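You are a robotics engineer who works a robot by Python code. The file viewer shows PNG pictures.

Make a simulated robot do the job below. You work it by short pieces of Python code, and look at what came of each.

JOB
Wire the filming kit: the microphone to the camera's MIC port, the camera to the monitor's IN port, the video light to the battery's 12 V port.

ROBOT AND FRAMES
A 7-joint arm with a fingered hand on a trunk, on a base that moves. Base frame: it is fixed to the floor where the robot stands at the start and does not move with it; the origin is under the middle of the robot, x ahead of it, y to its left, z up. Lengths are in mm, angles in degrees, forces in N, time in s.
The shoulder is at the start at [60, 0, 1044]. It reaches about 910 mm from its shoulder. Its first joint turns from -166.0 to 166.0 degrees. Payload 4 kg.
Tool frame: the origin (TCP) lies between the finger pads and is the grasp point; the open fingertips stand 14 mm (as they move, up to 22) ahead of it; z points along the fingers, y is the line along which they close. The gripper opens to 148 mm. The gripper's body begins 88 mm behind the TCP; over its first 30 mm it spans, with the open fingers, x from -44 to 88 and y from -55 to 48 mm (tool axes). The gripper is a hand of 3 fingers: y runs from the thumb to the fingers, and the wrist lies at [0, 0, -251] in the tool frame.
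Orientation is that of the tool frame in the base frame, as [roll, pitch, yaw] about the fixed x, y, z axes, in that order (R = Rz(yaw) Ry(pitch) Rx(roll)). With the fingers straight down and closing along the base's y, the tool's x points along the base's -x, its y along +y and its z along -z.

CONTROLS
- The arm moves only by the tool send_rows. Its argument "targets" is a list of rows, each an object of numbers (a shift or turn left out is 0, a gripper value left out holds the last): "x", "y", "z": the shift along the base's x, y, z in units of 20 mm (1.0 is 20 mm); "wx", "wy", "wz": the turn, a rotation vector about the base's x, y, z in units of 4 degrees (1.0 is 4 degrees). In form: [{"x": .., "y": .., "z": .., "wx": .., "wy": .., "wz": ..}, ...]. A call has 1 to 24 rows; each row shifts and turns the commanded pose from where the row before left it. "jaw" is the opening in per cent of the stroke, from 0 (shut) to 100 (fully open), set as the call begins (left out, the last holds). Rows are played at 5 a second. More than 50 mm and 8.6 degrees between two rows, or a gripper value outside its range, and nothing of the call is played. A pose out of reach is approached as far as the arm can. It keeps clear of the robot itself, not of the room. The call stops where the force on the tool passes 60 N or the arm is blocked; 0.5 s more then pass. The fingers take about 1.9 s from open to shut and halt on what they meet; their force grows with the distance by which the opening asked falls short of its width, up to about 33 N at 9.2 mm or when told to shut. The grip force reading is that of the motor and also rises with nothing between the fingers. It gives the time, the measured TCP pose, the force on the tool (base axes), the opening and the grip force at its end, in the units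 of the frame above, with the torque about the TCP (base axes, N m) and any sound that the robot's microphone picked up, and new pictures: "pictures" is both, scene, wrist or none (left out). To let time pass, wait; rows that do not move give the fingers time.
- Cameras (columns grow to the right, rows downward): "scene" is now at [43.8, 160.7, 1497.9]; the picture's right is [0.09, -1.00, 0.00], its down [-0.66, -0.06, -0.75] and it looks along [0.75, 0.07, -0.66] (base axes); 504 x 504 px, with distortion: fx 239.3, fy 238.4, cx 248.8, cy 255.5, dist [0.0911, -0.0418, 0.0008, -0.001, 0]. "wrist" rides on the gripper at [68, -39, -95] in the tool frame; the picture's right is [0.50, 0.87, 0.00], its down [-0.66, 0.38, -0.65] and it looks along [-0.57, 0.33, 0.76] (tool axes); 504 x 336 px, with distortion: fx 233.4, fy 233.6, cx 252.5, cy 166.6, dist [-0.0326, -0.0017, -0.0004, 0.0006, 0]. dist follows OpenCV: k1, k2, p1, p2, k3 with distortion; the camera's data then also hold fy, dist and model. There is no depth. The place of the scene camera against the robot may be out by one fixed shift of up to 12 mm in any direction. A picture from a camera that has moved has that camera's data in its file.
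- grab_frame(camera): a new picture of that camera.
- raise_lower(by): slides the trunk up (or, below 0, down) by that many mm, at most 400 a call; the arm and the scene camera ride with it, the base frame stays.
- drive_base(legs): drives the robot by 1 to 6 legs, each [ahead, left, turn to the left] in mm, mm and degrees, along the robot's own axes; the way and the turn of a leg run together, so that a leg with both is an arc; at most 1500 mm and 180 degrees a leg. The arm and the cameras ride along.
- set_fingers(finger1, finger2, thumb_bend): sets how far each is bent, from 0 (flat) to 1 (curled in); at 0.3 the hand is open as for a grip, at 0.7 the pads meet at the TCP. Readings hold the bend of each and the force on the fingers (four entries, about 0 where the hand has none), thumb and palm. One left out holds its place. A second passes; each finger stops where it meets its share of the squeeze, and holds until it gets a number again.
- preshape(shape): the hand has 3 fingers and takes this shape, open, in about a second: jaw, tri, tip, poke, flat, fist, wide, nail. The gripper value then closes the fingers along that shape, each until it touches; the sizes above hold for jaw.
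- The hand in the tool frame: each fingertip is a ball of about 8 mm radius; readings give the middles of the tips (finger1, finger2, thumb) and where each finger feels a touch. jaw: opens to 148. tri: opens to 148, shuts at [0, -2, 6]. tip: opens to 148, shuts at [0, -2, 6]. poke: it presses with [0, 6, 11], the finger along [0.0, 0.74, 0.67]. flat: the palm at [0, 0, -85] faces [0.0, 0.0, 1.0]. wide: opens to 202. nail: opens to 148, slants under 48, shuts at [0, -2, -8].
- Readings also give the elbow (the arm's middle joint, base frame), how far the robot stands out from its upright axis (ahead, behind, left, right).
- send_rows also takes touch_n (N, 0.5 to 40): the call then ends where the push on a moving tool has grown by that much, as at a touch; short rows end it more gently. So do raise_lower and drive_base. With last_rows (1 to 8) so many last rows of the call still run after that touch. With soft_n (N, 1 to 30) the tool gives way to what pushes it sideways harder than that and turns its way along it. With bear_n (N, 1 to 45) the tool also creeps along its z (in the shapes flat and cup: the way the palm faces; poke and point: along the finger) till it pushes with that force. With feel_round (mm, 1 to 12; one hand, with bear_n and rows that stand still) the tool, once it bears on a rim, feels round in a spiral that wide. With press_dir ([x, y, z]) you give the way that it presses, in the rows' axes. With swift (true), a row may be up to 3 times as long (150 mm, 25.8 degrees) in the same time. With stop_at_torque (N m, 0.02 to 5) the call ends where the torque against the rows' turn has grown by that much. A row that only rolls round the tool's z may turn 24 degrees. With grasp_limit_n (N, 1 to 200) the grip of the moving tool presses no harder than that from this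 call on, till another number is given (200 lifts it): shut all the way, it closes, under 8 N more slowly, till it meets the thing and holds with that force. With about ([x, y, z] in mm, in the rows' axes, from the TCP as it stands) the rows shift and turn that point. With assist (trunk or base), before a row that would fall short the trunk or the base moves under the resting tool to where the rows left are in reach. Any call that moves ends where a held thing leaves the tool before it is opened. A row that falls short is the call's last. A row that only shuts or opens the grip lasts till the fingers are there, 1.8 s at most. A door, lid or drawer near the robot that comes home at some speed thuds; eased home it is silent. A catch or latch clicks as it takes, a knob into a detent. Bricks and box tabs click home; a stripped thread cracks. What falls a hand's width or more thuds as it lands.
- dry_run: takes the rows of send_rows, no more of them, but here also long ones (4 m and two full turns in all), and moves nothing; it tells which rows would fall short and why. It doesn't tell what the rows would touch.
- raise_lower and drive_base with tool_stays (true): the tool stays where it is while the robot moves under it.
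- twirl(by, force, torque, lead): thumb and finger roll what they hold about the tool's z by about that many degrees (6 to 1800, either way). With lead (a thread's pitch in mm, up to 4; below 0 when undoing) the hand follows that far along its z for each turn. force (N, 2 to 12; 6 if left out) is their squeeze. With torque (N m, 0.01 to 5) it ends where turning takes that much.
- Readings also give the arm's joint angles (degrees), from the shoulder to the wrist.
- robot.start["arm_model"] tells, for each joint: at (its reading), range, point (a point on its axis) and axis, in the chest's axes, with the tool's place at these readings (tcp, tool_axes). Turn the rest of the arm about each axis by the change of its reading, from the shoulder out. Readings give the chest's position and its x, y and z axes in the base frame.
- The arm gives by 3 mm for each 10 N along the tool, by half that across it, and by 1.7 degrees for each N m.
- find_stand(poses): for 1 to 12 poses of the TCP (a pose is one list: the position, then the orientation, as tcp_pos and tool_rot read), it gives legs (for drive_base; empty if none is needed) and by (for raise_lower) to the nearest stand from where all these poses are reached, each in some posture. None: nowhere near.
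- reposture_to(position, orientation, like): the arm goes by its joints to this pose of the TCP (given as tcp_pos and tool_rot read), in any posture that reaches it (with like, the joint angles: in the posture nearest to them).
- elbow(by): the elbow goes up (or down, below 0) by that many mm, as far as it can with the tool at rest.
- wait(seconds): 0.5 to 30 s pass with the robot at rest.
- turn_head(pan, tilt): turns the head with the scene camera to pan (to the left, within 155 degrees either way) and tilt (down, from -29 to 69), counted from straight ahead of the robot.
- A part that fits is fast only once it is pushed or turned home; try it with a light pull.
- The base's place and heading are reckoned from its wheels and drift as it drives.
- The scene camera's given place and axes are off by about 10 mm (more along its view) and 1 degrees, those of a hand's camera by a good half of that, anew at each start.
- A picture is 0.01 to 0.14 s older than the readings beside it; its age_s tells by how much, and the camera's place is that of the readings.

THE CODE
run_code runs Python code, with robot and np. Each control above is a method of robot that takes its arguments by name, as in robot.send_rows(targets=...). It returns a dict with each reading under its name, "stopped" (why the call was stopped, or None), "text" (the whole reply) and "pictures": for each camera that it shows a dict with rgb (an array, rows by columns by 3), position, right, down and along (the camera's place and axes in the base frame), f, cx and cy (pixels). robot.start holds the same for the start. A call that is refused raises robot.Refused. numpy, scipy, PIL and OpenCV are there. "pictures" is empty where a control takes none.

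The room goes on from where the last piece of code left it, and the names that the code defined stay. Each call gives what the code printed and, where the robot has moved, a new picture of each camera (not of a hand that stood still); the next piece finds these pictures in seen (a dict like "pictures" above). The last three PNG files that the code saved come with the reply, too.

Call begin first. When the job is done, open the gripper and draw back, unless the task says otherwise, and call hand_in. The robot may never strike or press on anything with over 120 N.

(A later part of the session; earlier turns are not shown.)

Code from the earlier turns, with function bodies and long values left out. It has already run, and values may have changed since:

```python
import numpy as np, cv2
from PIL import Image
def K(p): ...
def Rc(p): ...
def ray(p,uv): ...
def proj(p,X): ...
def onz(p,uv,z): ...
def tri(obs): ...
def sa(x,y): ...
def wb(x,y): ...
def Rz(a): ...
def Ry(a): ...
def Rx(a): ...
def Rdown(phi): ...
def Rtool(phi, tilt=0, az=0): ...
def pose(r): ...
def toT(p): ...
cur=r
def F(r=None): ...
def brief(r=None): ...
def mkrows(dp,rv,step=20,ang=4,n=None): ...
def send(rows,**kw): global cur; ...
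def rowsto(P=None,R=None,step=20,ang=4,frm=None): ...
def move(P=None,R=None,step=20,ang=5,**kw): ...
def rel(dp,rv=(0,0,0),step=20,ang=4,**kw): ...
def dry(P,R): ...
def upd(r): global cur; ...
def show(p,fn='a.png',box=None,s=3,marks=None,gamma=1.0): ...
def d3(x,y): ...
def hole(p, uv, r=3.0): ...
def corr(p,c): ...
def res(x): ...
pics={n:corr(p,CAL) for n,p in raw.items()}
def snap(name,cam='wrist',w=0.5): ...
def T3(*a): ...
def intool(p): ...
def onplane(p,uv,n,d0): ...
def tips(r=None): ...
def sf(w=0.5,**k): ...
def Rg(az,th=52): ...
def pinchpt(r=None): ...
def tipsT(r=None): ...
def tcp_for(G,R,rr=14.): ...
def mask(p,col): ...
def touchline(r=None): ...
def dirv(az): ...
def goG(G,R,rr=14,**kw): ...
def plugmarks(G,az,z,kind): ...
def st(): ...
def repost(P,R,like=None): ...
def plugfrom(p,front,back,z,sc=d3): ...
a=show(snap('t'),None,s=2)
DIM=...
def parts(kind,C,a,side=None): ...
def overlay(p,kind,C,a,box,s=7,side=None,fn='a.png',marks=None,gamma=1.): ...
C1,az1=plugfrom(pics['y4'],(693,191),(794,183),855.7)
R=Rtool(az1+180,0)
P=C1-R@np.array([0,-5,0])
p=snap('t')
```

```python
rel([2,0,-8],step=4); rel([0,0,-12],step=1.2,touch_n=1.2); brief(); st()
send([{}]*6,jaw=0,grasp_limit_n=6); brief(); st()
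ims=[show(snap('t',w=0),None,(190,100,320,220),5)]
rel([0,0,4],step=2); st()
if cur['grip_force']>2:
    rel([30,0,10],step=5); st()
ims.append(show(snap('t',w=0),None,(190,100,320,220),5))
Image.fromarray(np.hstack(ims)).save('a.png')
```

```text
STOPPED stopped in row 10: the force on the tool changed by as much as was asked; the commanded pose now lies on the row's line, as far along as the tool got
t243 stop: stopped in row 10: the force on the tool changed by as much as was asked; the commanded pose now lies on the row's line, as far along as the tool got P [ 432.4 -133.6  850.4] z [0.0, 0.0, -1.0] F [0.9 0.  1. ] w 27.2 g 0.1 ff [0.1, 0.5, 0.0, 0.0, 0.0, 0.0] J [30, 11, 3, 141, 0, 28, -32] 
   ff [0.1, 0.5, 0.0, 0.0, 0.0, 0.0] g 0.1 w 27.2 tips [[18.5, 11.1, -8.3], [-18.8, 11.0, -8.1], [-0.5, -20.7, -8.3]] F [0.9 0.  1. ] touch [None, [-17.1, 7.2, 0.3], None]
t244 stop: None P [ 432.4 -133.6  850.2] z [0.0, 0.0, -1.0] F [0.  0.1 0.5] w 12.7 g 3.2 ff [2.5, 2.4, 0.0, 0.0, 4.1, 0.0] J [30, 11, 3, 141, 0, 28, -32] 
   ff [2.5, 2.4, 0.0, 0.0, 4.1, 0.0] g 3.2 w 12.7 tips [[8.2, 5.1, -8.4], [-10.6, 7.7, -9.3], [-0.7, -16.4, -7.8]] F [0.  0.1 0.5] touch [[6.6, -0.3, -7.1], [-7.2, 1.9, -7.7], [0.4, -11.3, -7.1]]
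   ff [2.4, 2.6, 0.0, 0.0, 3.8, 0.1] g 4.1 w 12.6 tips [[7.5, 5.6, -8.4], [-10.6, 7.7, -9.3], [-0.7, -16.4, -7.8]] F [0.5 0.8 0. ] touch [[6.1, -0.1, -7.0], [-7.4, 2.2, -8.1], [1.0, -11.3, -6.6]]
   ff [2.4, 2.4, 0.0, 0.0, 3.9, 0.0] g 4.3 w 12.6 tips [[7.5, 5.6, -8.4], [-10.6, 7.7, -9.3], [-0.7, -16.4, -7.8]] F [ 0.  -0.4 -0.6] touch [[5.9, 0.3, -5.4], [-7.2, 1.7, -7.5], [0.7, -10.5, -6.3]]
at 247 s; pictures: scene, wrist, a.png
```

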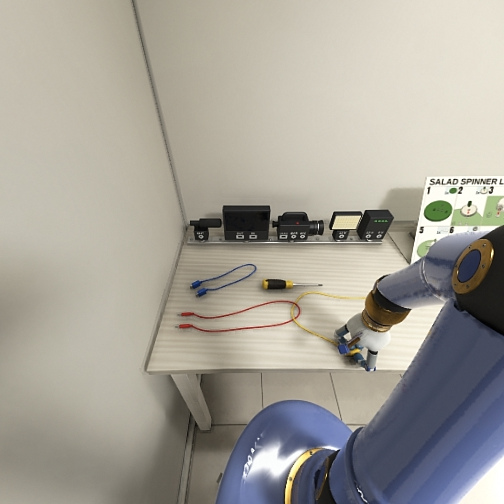

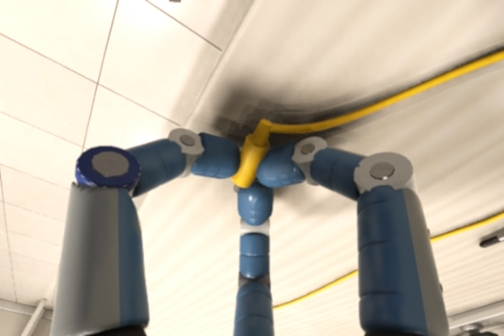

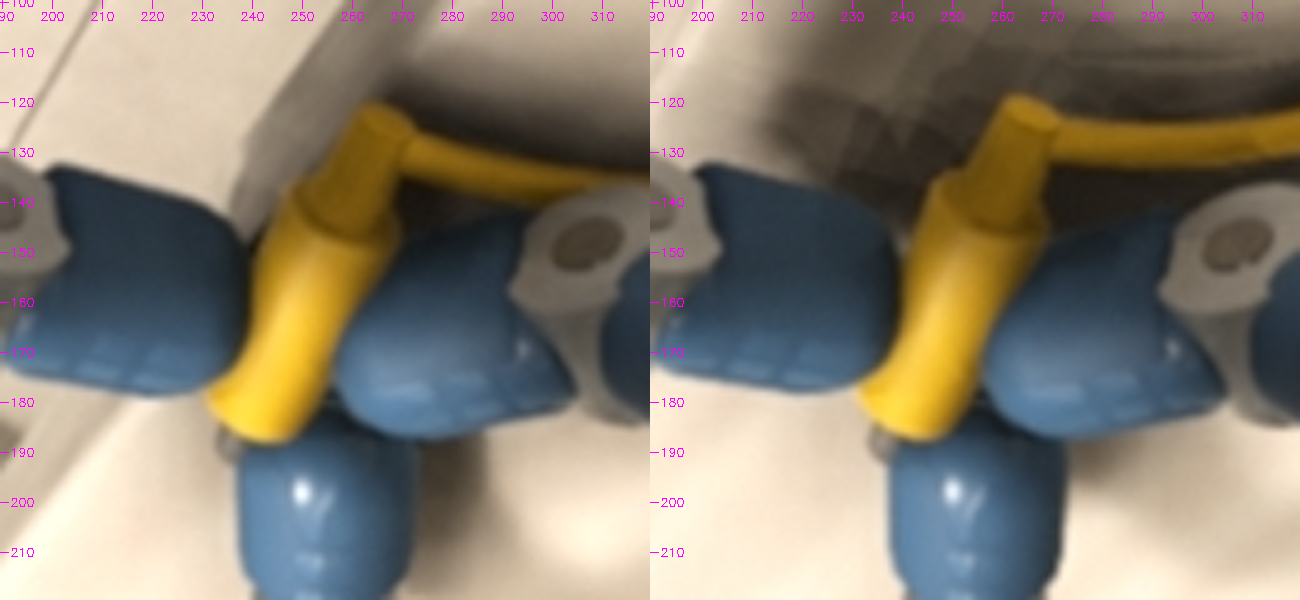

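```python
send([{}],jaw=0,grasp_limit_n=8)
rel([0,0,35],step=10)
ims=[]
for P,ph in [((455,-40,905),60),((455,60,905),25),((500,140,905),-10),((552,185,895),-35)]:
    move(P,Rtool(ph,0),step=12,ang=5); brief()
    ims.append(show(snap('t','scene',w=0),None,(150,220,440,380),3))
Image.fromarray(np.vstack([np.hstack(ims[:2]),np.hstack(ims[2:])])).save('a.png')
```

```text
t251 stop: None P [456.1 -40.5 904.3] z [-0.0, 0.0, -1.0] F [0.8 0.5 0.4] w 12.5 g 6.0 ff [3.1, 3.3, 0.0, 0.0, 5.0, 0.0] J [17, 1, 8, 139, 0, 40, 21] 
t253 stop: None P [453.1  59.6 904.5] z [-0.0, -0.0, -1.0] F [ 0.  -0.4  0.5] w 12.6 g 5.9 ff [3.1, 3.2, 0.0, 0.0, 4.9, 0.0] J [5, 1, 18, 138, -1, 40, 79] 
t255 stop: None P [501.  142.  904.1] z [0.01, 0.0, -1.0] F [-0.  -1.1  0. ] w 12.6 g 5.6 ff [3.1, 3.2, 0.1, 0.0, 4.9, 0.0] J [-7, 12, 18, 126, -6, 43, 129] 
t257 stop: None P [551.2 183.8 896.4] z [-0.0, 0.0, -1.0] F [ 0.2  0.1 -0.2] w 12.5 g 5.2 ff [2.8, 3.9, 0.1, 0.0, 5.4, 0.1] J [-15, 22, 13, 113, -6, 46, 157]
at 257 s; pictures: scene, wrist, a.png
```

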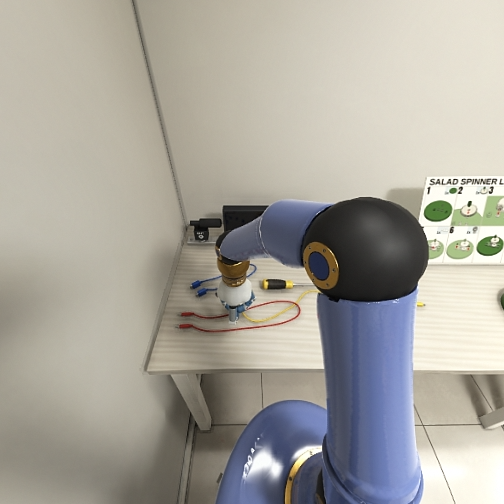

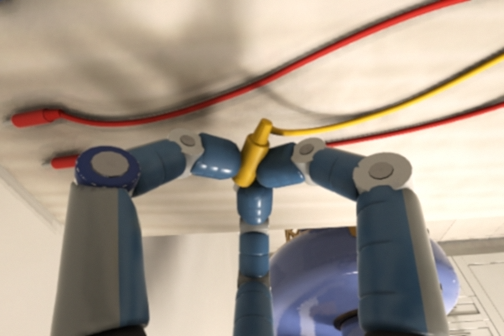

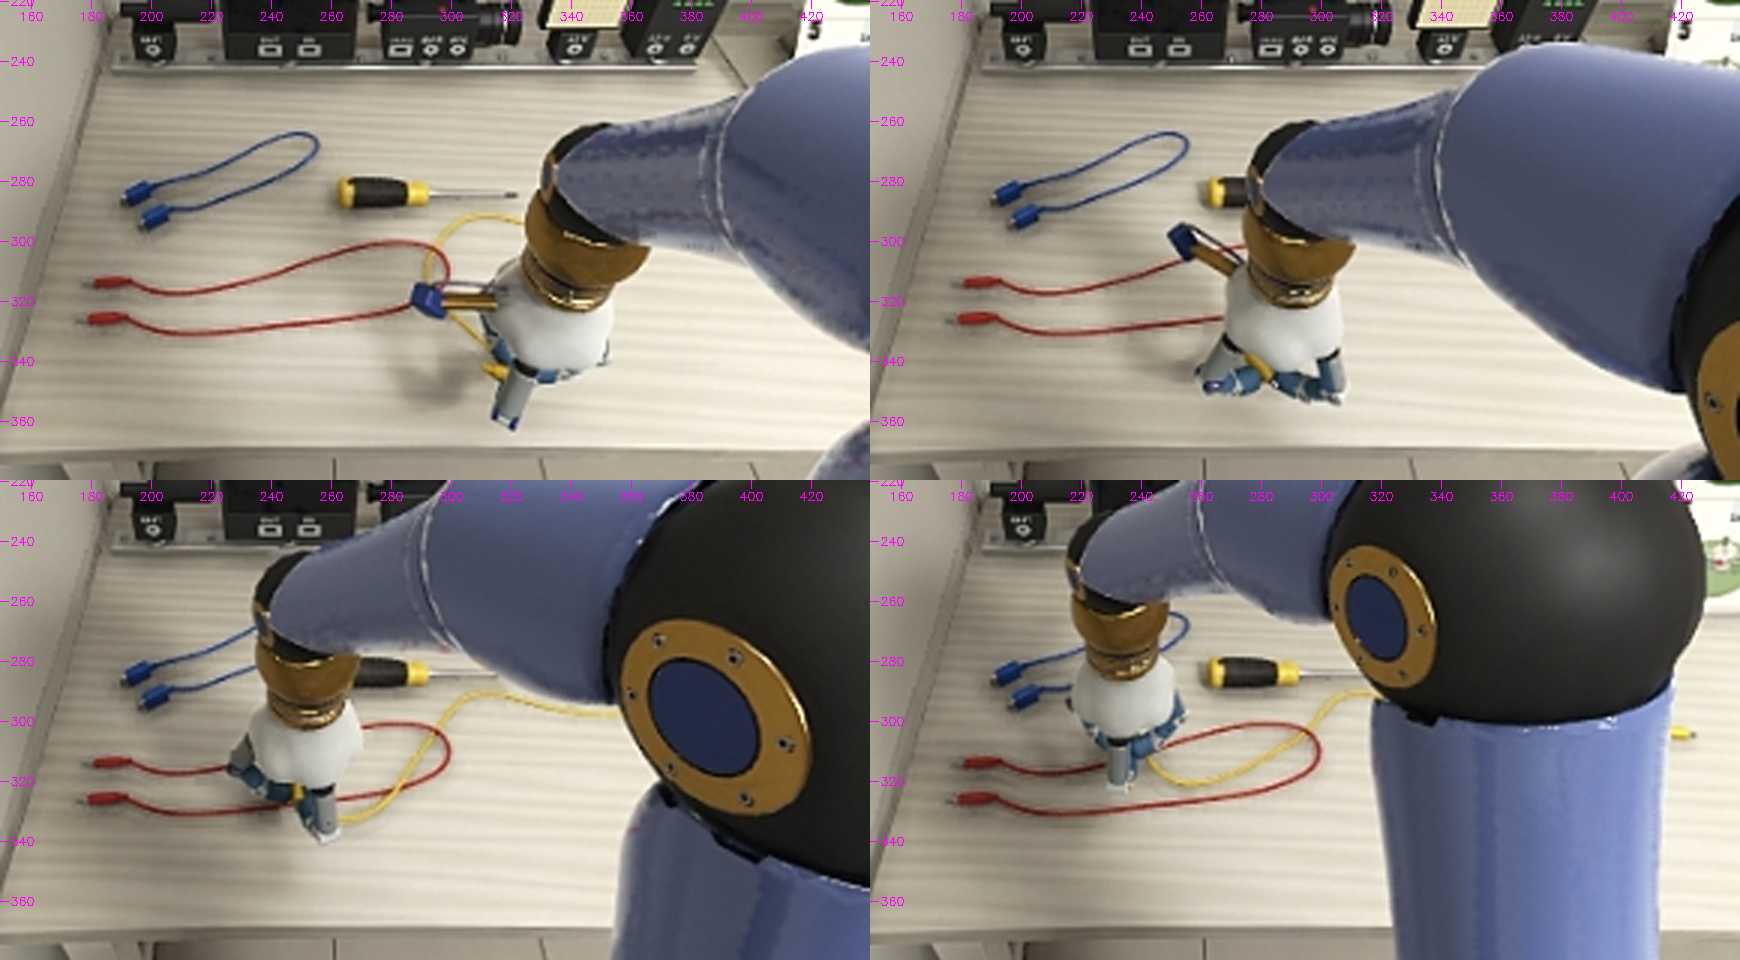

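```python
move([550,208,866],step=8); rel([0,0,-13],step=2,touch_n=1.5); brief()
send([{}]*3,jaw=15); rel([0,0,25],step=6); rel([0,0,70],step=20)
upd(robot.preshape(shape='jaw'))
move([600,-100,980],Rtool(90,0),step=30,ang=8)
move([620,-340,930],Rtool(150,-12),step=30,ang=8); brief()
show(snap('y5'),'a.png'); show(snap('t','scene'),'b.png',(150,220,440,380),4);
```

```text
t260 stop: None P [550.  207.4 852.2] z [0.0, 0.0, -1.0] F [0.  0.1 1. ] w 12.9 g 5.9 ff [4.1, 2.9, 0.1, 0.1, 5.9, 0.1] J [-18, 28, 14, 112, -10, 41, 162] 
t272 stop: None P [ 619.7 -339.3  928.7] z [-0.21, 0.0, -0.98] F [-0.1 -0.5 -0.1] w 147.1 g 0.0 ff [0.0, 0.0, 0.0, 0.0, 0.0, 0.0] J [45, 50, 21, 59, -22, 84, -85]
at 272 s; pictures: scene, wrist, a.png, b.png
```

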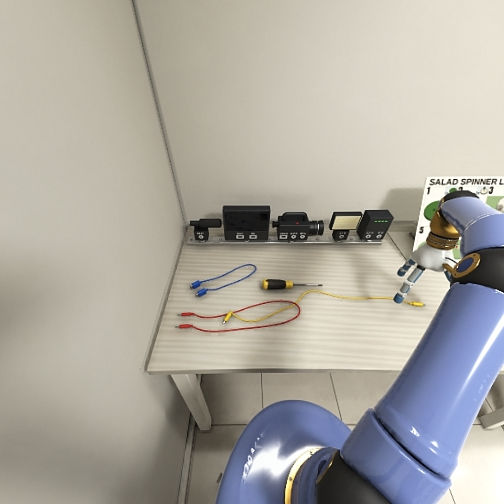

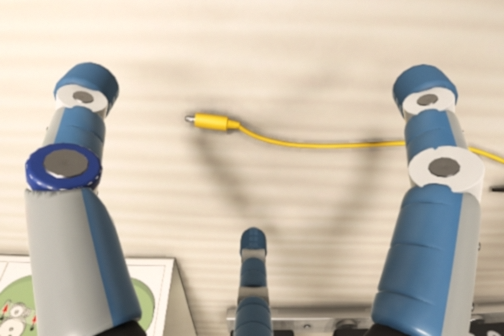

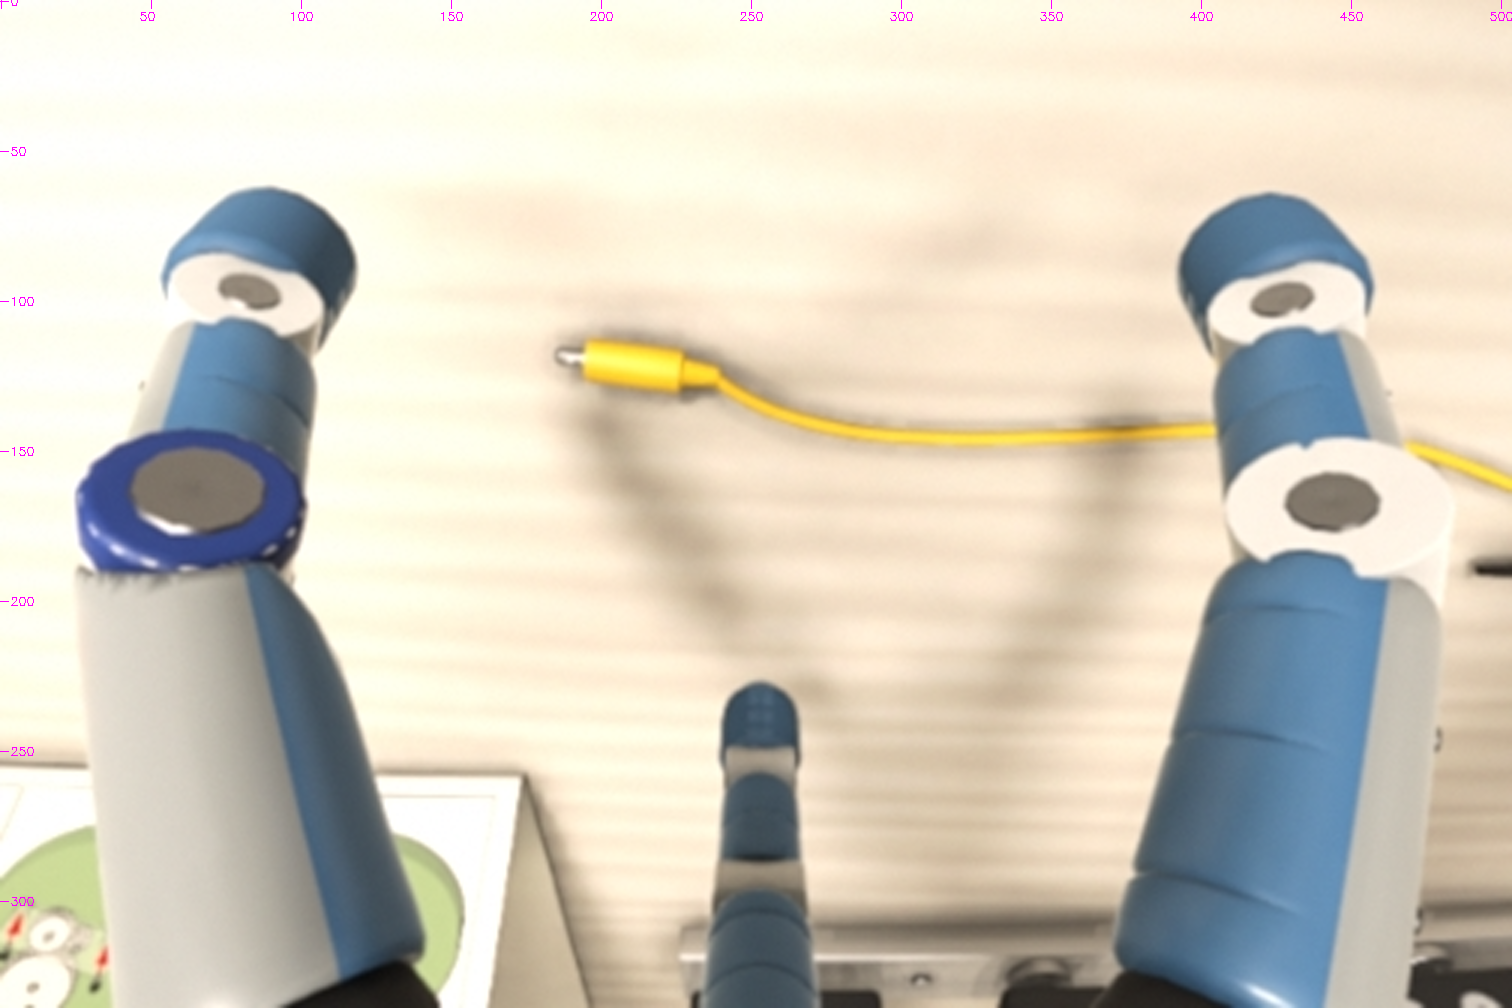

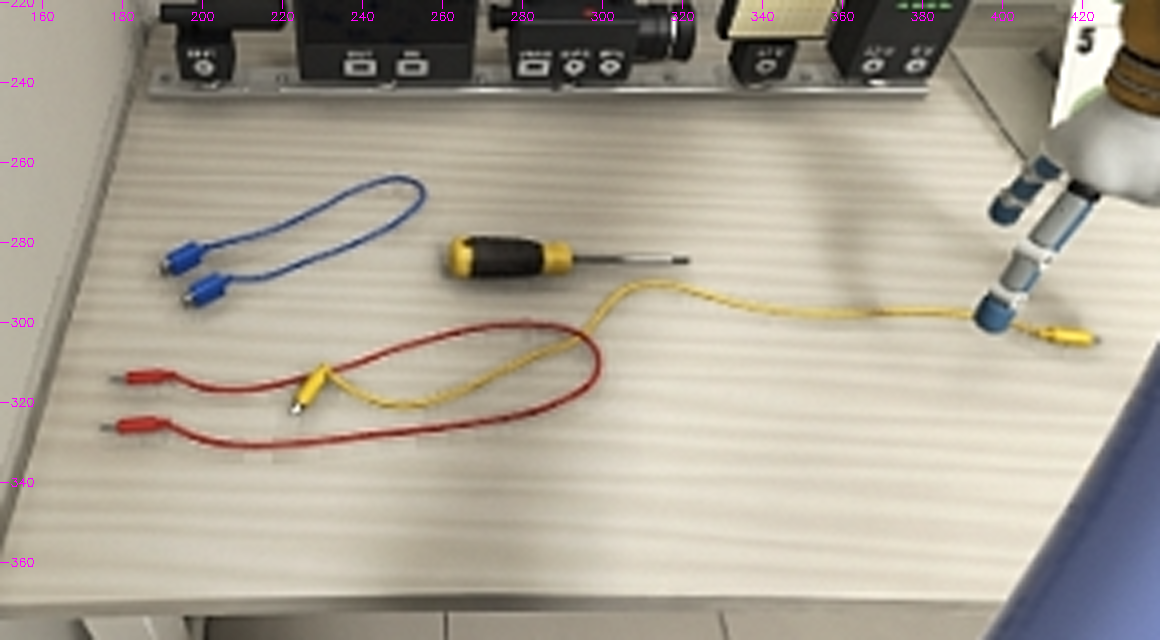

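```python
C2,az2=plugfrom(pics['y5'],(585,359),(682,371),855.7)
upd(robot.preshape(shape='nail')); send([{}]*2,jaw=15)
def RB(az,th=0): return Rtool(az+90,th,az)
R=RB(az2); P=C2-R@np.array([0,12.5,0]); P[2]=890
move(P,R,step=12,ang=7); move(P+[0,0,-23],R,step=8); brief(); st()
p=snap('t'); overlay(p,'y',C2,dirv(az2),(200,90,360,230));
```

```text
centre [ 620.2 -375.2  855.7] az -97.1 len 26.3
t283 stop: None P [ 620.8 -362.5  866.3] z [0.0, 0.0, -1.0] F [0.1 0.7 0.4] w 21.4 g 0.1 ff [0.0, 0.0, 0.1, 0.0, 0.0, 0.1] J [35, 48, -8, 73, 7, 60, 53] 
   ff [0.0, 0.0, 0.1, 0.0, 0.0, 0.1] g 0.1 w 21.4 tips [[16.3, 10.3, -7.8], [-15.7, 8.4, -8.1], [-0.1, -18.1, -8.6]] F [0.1 0.7 0.4] touch None
at 283 s; pictures: scene, wrist, a.png
```

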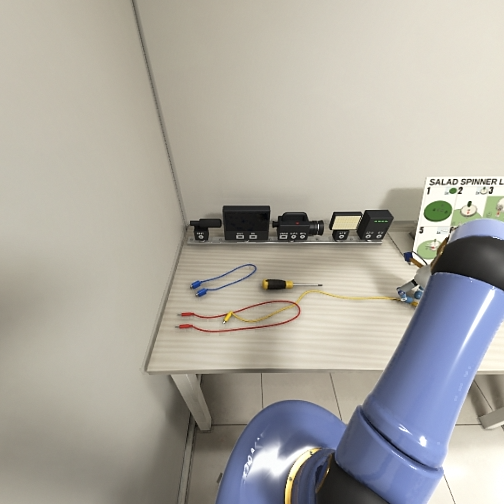

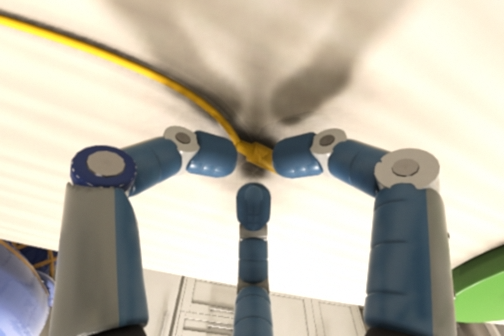

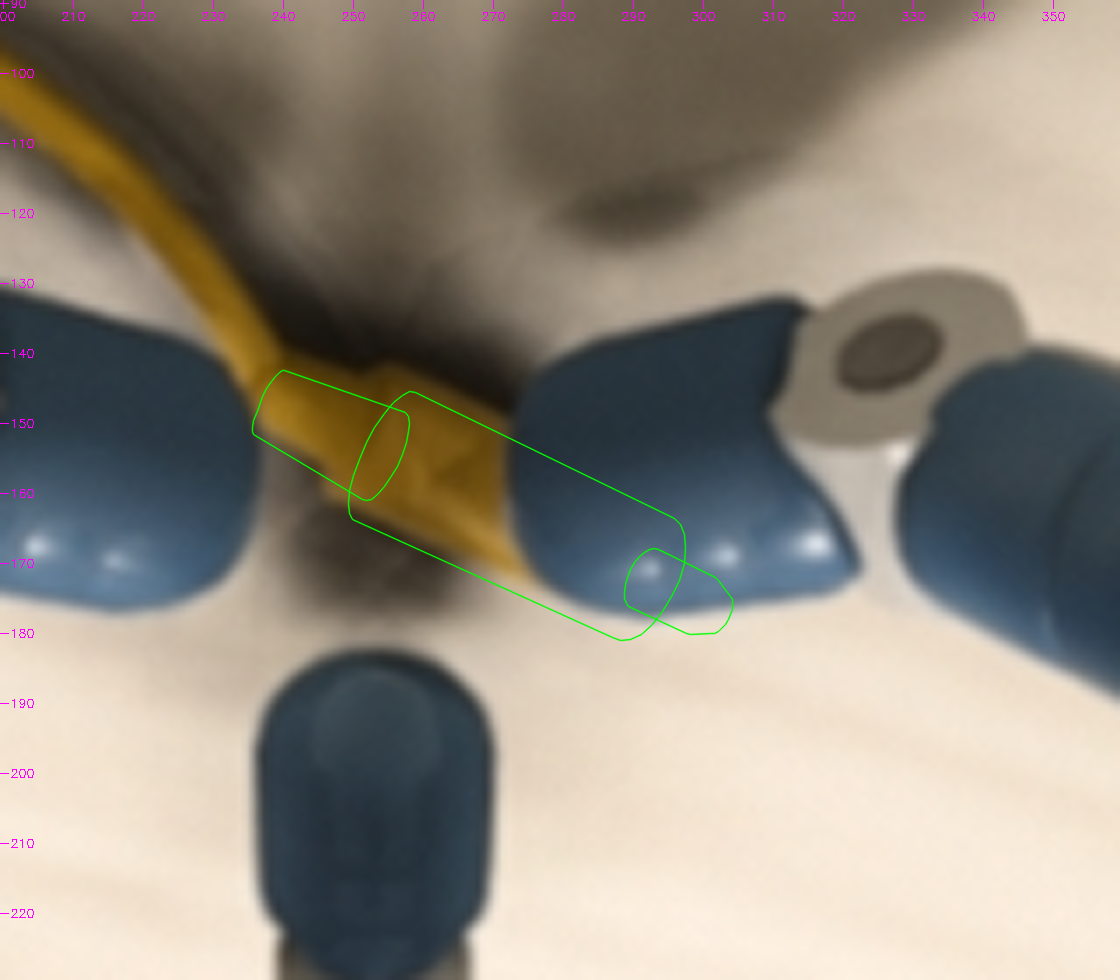

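```python
def shifted(p,C,d):
    uv=proj(p,C)[0]; C2=onz(p,uv+np.array(d),C[2]); print('shift',C2-C); return C2
C2=shifted(p,C2,(-3.3,-3.7))
P=C2-R@np.array([0,12.5,0]); P[2]=861
move(P,step=3); rel([0,0,-14],step=1.5,touch_n=2); brief(); st()
send([{}]*2,bear_n=3); st()
ims=[show(snap('t',w=0),None,(210,110,340,230),5)]
send([{}]*6,jaw=0,grasp_limit_n=5,bear_n=3); brief(); st()
ims.append(show(snap('t',w=0),None,(210,110,340,230),5))
rel([0,0,16],step=4); brief(); st()
ims.append(show(snap('t',w=0),None,(210,110,340,230),5))
Image.fromarray(np.hstack(ims)).save('a.png')
```

```text
shift [1.7 3.  0. ]
STOPPED stopped in row 9: the force on the tool changed by as much as was asked; the commanded pose now lies on the row's line, as far along as the tool got
t286 stop: stopped in row 9: the force on the tool changed by as much as was asked; the commanded pose now lies on the row's line, as far along as the tool got P [ 623.8 -360.2  853.4] z [0.0, 0.0, -1.0] F [-0.1 -0.1  1.4] w 21.9 g 0.1 ff [0.0, 0.1, 0.0, 0.0, 0.0, 0.0] J [35, 49, -8, 73, 7, 59, 53] 
   ff [0.0, 0.1, 0.0, 0.0, 0.0, 0.0] g 0.1 w 21.9 tips [[16.3, 10.3, -7.8], [-15.7, 8.4, -8.1], [-0.1, -18.1, -8.6]] F [-0.1 -0.1  1.4] touch None
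   ff [0.0, 0.1, 0.0, 0.0, 0.0, 0.1] g 0.0 w 22.0 tips [[16.3, 10.3, -7.8], [-15.7, 8.4, -8.1], [-0.1, -18.1, -8.6]] F [ 0.2 -0.   2. ] touch None
t290 stop: None P [ 623.  -362.2  852.3] z [0.0, -0.0, -1.0] F [-0.4 -0.   2.7] w 10.4 g 5.4 ff [4.2, 5.3, 0.0, 0.0, 1.0, 0.0] J [35, 49, -8, 73, 7, 59, 53] 
   ff [4.2, 5.3, 0.0, 0.0, 1.0, 0.0] g 5.4 w 10.4 tips [[11.0, 4.7, -7.5], [-12.0, 5.5, -7.9], [-0.2, -13.3, -8.5]] F [-0.4 -0.   2.7] touch [[5.5, 7.1, -5.1], [-5.7, 5.7, -5.0], [0.5, -7.3, -2.3]]
t292 stop: None P [ 624.1 -362.3  866.7] z [0.0, -0.0, -1.0] F [-0.1 -0.5 -0.4] w 10.4 g 5.4 ff [4.4, 5.2, 0.0, 0.0, 2.3, 0.1] J [34, 48, -8, 72, 7, 60, 54] 
   ff [4.4, 5.2, 0.0, 0.0, 2.3, 0.1] g 5.4 w 10.4 tips [[11.0, 4.7, -7.5], [-12.0, 5.5, -7.9], [-0.2, -13.3, -8.5]] F [-0.1 -0.5 -0.4] touch [[4.6, 6.7, -5.2], [-6.4, 6.5, -4.6], [0.0, -7.4, -2.0]]
at 292 s; pictures: scene, wrist, a.png
```

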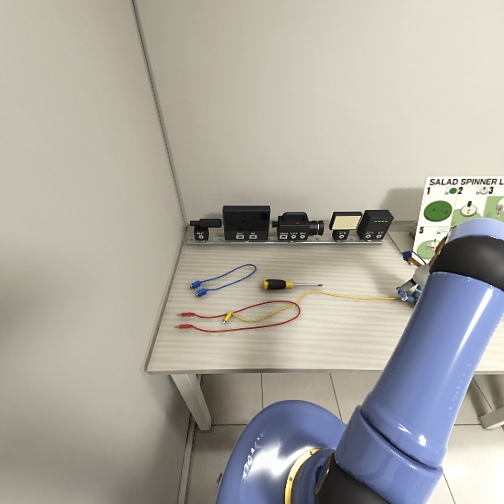

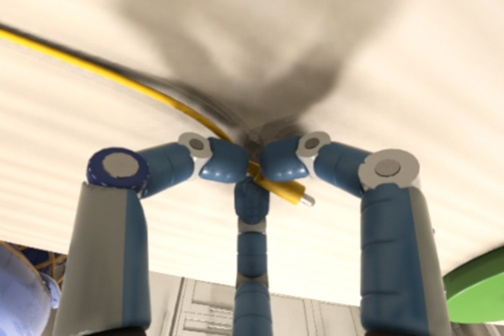

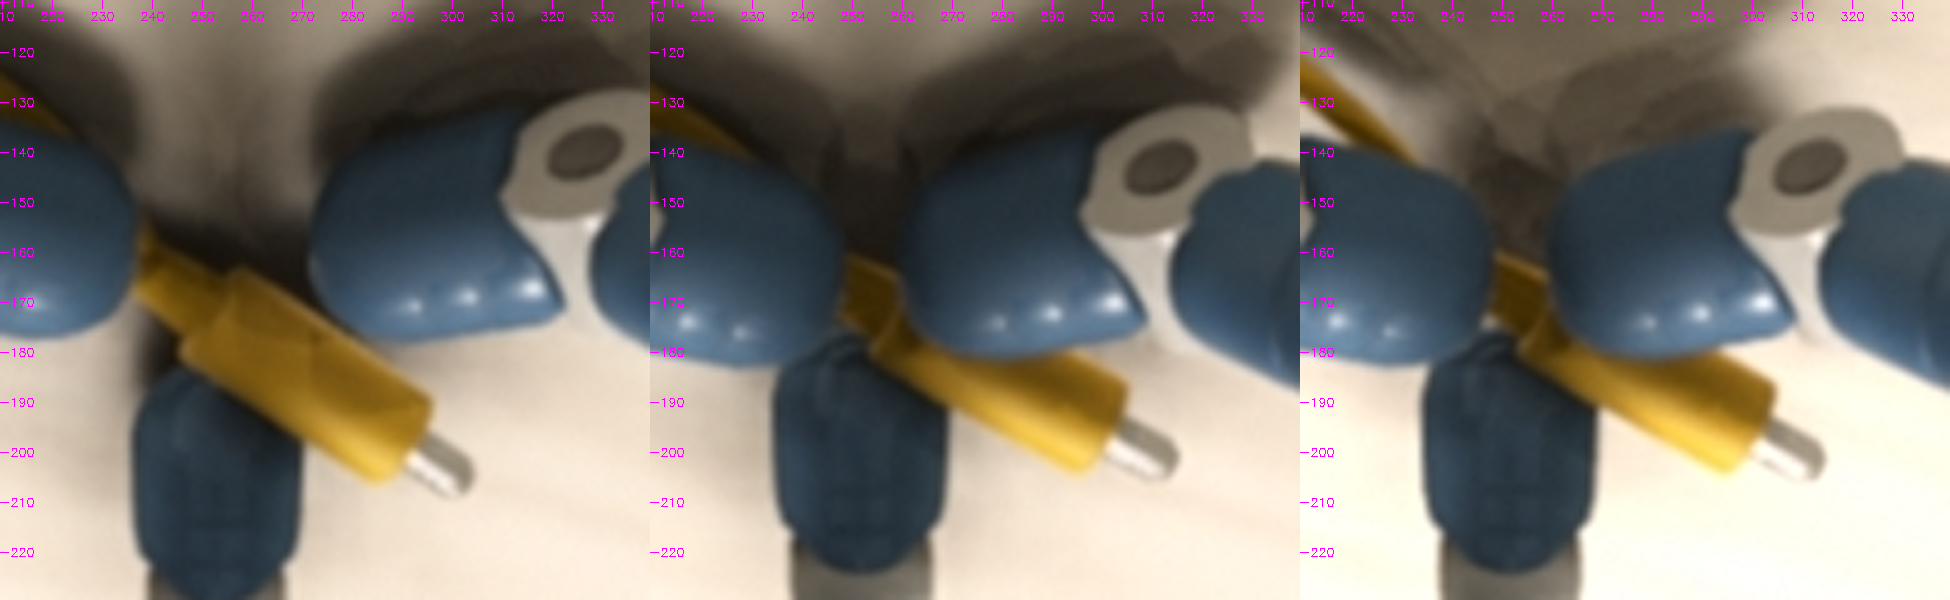

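```python
snap('yheld')
ims=[]
for P in [(600,-400,930),(570,-420,1010),(550,-420,1090),(540,-420,1170)]:
    move(P,step=10); brief()
    ims.append(show(snap('t','scene',w=0),None,(160,220,450,380),3))
Image.fromarray(np.vstack([np.hstack(ims[:2]),np.hstack(ims[2:])])).save('a.png')
```

```text
t294 stop: None P [ 599.3 -399.1  928.9] z [0.0, -0.0, -1.0] F [ 0.2  1.4 -0.3] w 10.3 g 5.3 ff [4.3, 5.4, 0.0, 0.0, 2.3, 0.1] J [39, 45, -9, 66, 7, 70, 49] 
t296 stop: None P [ 568.7 -419.2 1010.7] z [0.0, -0.0, -1.0] F [ 0.6 -1.  -0.5] w 10.3 g 4.8 ff [4.4, 5.3, 0.1, 0.1, 2.3, 0.1] J [42, 41, -10, 59, 7, 81, 46] 
t299 stop: None P [ 551.9 -419.7 1088.9] z [0.0, -0.0, -1.0] F [-0.1 -0.1 -0.7] w 10.3 g 5.2 ff [4.4, 5.3, 0.1, 0.1, 2.1, 0.0] J [44, 39, -10, 48, 7, 94, 45] 
t301 stop: None P [ 540.6 -421.  1162.2] z [0.0, -0.01, -1.0] F [ 0.5  0.2 -1. ] w 10.0 g 5.0 ff [4.7, 5.1, 0.0, 0.0, 1.9, 0.1] J [48, 48, -10, 17, 8, 115, 46] 
   >> out of reach, approached as far as the arm can: row 9 (row 9: joint 6 at its end (1 is at the shoulder); short by 8.0 mm and 0.0 degrees)
at 301 s; pictures: scene, wrist, a.png
```

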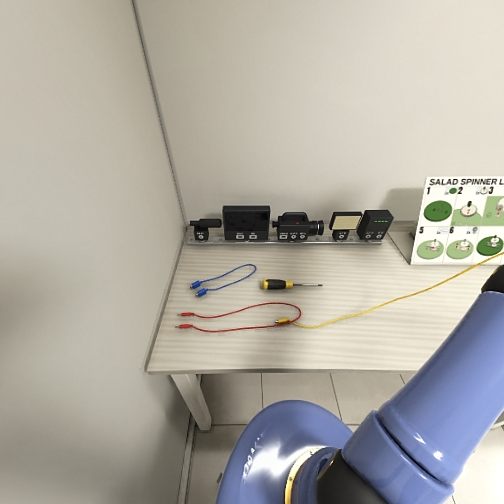

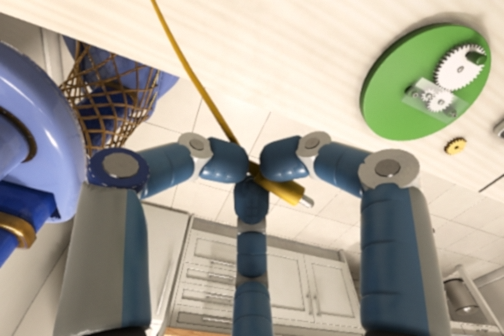

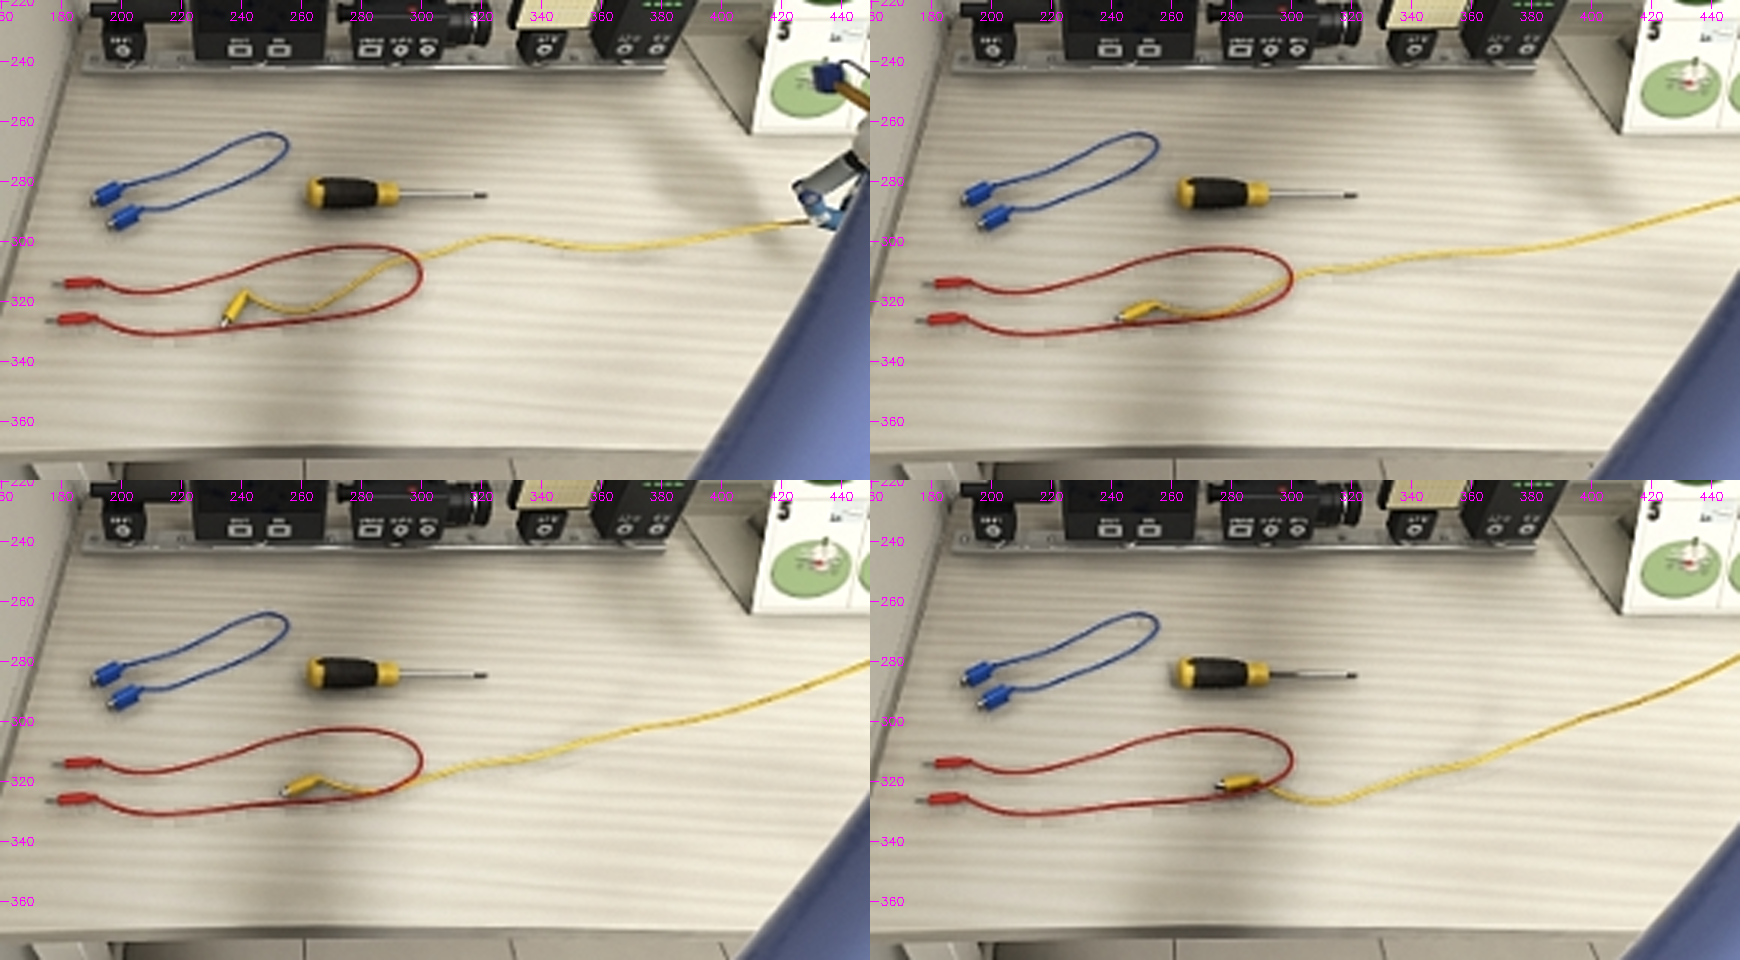

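```python
rel([0,0,-8]); 
upd(robot.raise_lower(by=90)); brief()
ims=[show(snap('t','scene',w=0),None,(160,240,450,400),3)]
move([575,-480,1250],RB(-90,25),step=8,ang=3); brief()
ims.append(show(snap('t','scene',w=0),None,(160,240,450,400),3))
Image.fromarray(np.hstack(ims)).save('a.png')
```

```text
t304 stop: None P [ 540.8 -419.6 1245.2] z [-0.0, -0.01, -1.0] F [ 0.2 -0.2 -0.3] w 9.6 g 5.0 ff [5.1, 5.4, 0.0, 0.1, 1.6, 0.1] J [47, 44, -10, 26, 7, 110, 46] 
t306 stop: None P [ 573.3 -479.  1250.1] z [0.0, -0.42, -0.91] F [-0.4  0.4 -0.8] w 8.5 g 3.4 ff [3.7, 4.1, 0.0, 0.0, 1.3, 0.1] J [37, 37, -16, 43, -6, 82, 42]
at 306 s; pictures: scene, wrist, a.png
```

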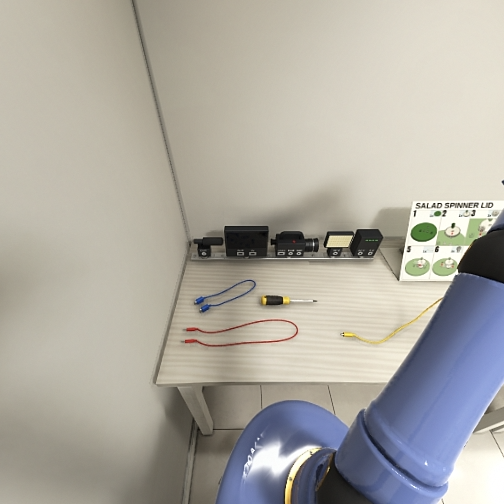

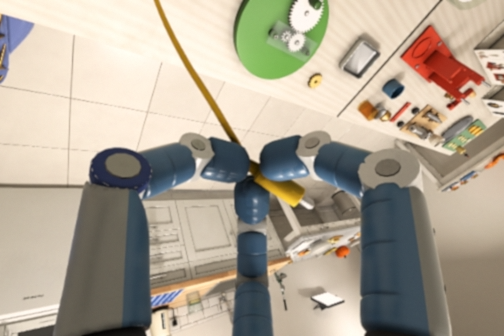

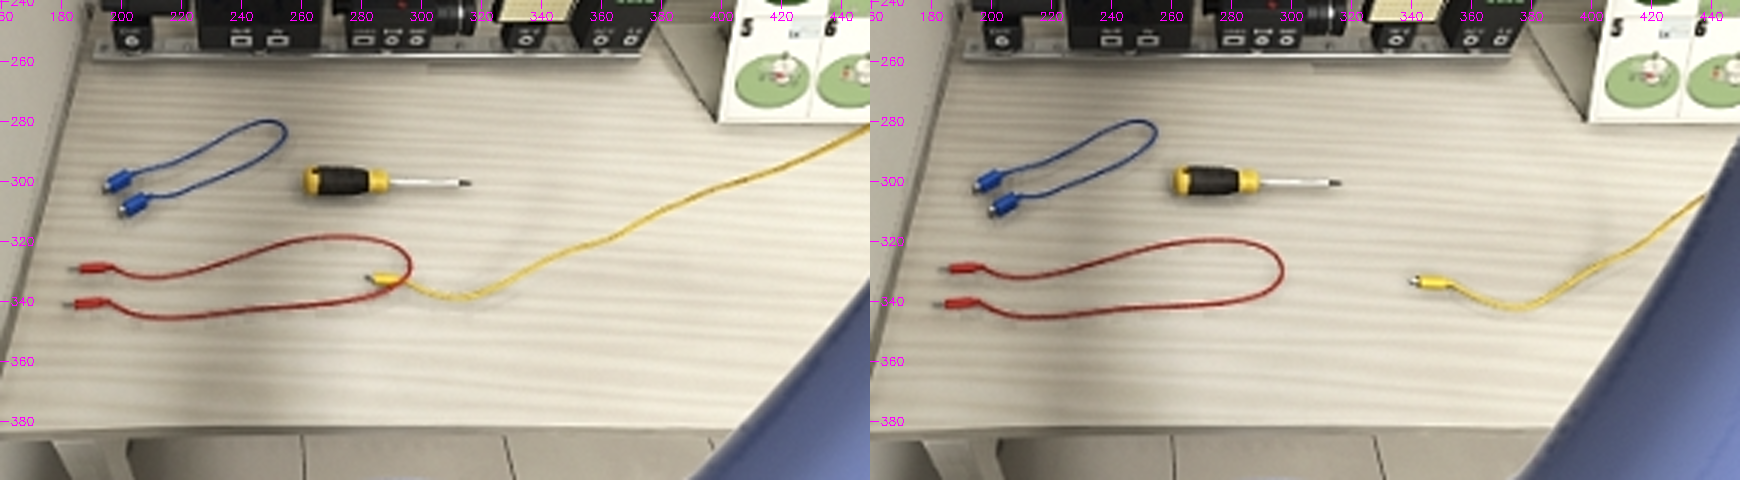

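```python
move([620,-430,990],RB(-60,10),step=35,ang=7); brief()
upd(robot.raise_lower(by=-90)); brief()
move([700,-340,880],RB(0,0),step=20,ang=7); brief(); st()
show(snap('t',w=0),'a.png',(210,110,340,230),5);
```

```text
t309 stop: None P [ 620.1 -429.1  988.9] z [0.09, -0.15, -0.99] F [ 0.1 -0.6  0.5] w 9.0 g 5.4 ff [5.1, 5.1, 0.1, 0.0, 2.3, 0.0] J [41, 46, -4, 70, 0, 55, 17] 
t310 stop: None P [ 620.8 -430.2  898.9] z [0.09, -0.15, -0.99] F [-0.6 -0.4 -0.4] w 8.9 g 3.3 ff [5.0, 4.4, 0.0, 0.0, 0.9, 0.0] J [41, 46, -4, 70, 0, 55, 17] 
t313 stop: None P [ 700.  -340.7  879. ] z [0.01, 0.0, -1.0] F [-0.8 -0.5  0.4] w 8.8 g 2.9 ff [4.7, 4.8, 0.0, 0.0, 0.5, 0.0] J [38, 57, 10, 52, -8, 72, -30] 
   ff [4.7, 4.8, 0.0, 0.0, 0.5, 0.0] g 2.9 w 8.8 tips [[11.0, 4.7, -7.5], [-12.1, 6.2, -7.9], [0.1, -12.7, -8.9]] F [-0.8 -0.5  0.4] touch [[4.4, 6.7, -3.6], [-4.9, 6.3, -4.1], [-0.1, -6.9, -2.2]]
at 313 s; pictures: scene, wrist, a.png
```

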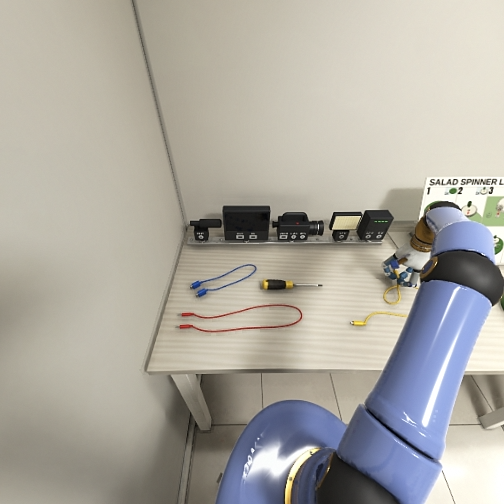

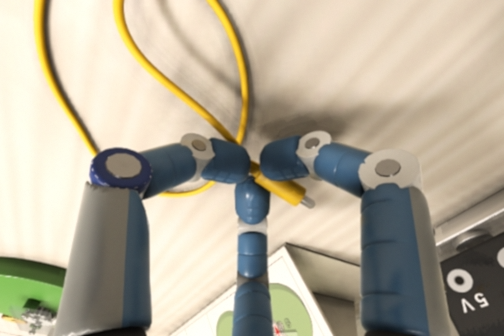

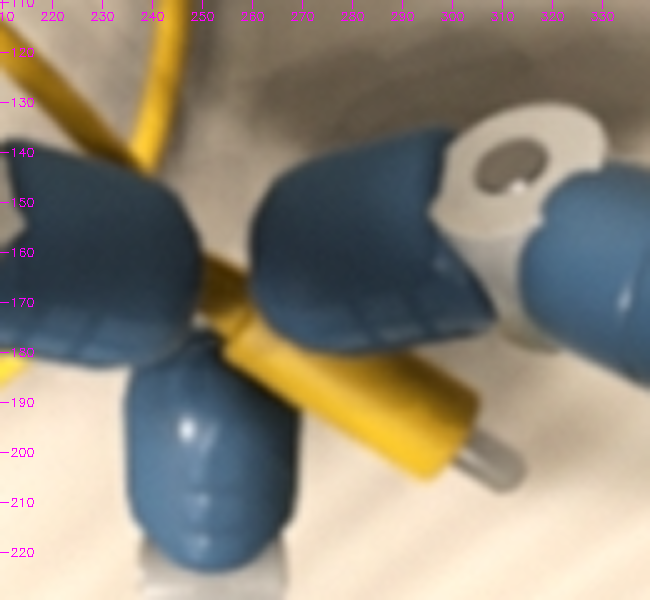

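```python
move([770,-230,890],RB(30,0),step=15,ang=5); brief()
show(snap('t','scene',w=0),'a.png',(300,220,504,380),5);
```

```text
t315 stop: None P [ 770.7 -230.3  892. ] z [0.0, -0.01, -1.0] F [ 0.4 -0.6  0.1] w 8.8 g 3.7 ff [4.9, 4.8, 0.1, 0.1, 0.6, 0.1] J [27, 60, 15, 44, -13, 77, -46]
at 315 s; pictures: scene, wrist, a.png
```

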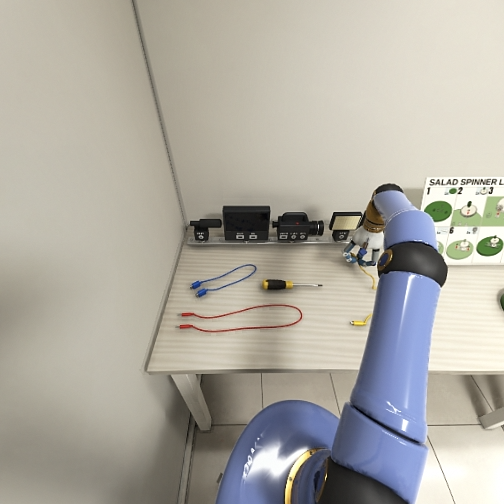

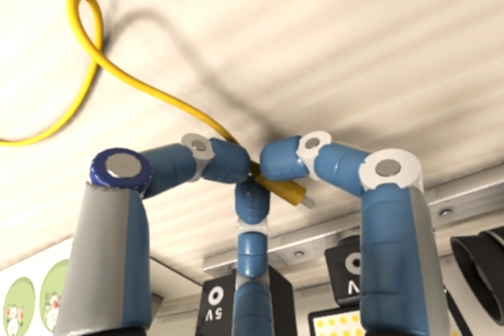

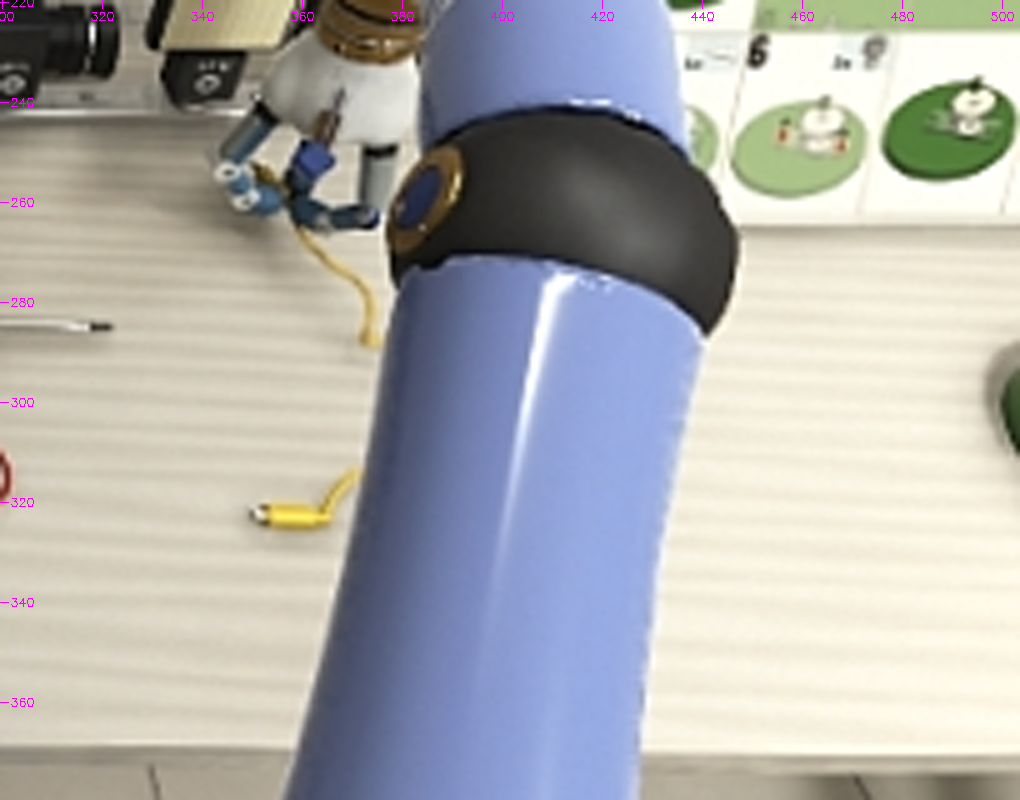

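```python
move([775,-250,866],RB(10,0),step=10,ang=5); rel([0,0,-17],step=1.5,touch_n=1.5); brief()
send([{}]*3,jaw=17); rel([0,0,25],step=6); rel([-40,0,70],step=20)
upd(robot.preshape(shape='jaw'))
move([640,-280,1000],Rtool(150,-12),step=25,ang=8); show(snap('y6'),'b.png',s=2)
move([560,100,1000],Rtool(150,-12),step=30,ang=8)
move([560,290,930],Rtool(150,-12),step=25,ang=8); brief()
show(snap('r1'),'a.png');
```

```text
STOPPED stopped in row 11: the force on the tool changed by as much as was asked; the commanded pose now lies on the row's line, as far along as the tool got
t319 stop: stopped in row 11: the force on the tool changed by as much as was asked; the commanded pose now lies on the row's line, as far along as the tool got P [ 775.3 -249.9  851.1] z [-0.0, 0.0, -1.0] F [0.2 0.3 0.3] w 9.0 g 5.1 ff [5.6, 6.1, 0.0, 0.1, 2.9, 0.0] J [26, 67, 11, 37, -10, 76, -30] 
t332 stop: None P [561.9 291.  929. ] z [-0.21, 0.0, -0.98] F [-0.3  0.2  0.4] w 148.0 g 0.0 ff [0.1, 0.1, 0.1, 0.0, 0.0, 0.0] J [-12, 38, 32, 85, -12, 71, -14]
at 332 s; pictures: scene, wrist, b.png, a.png
```

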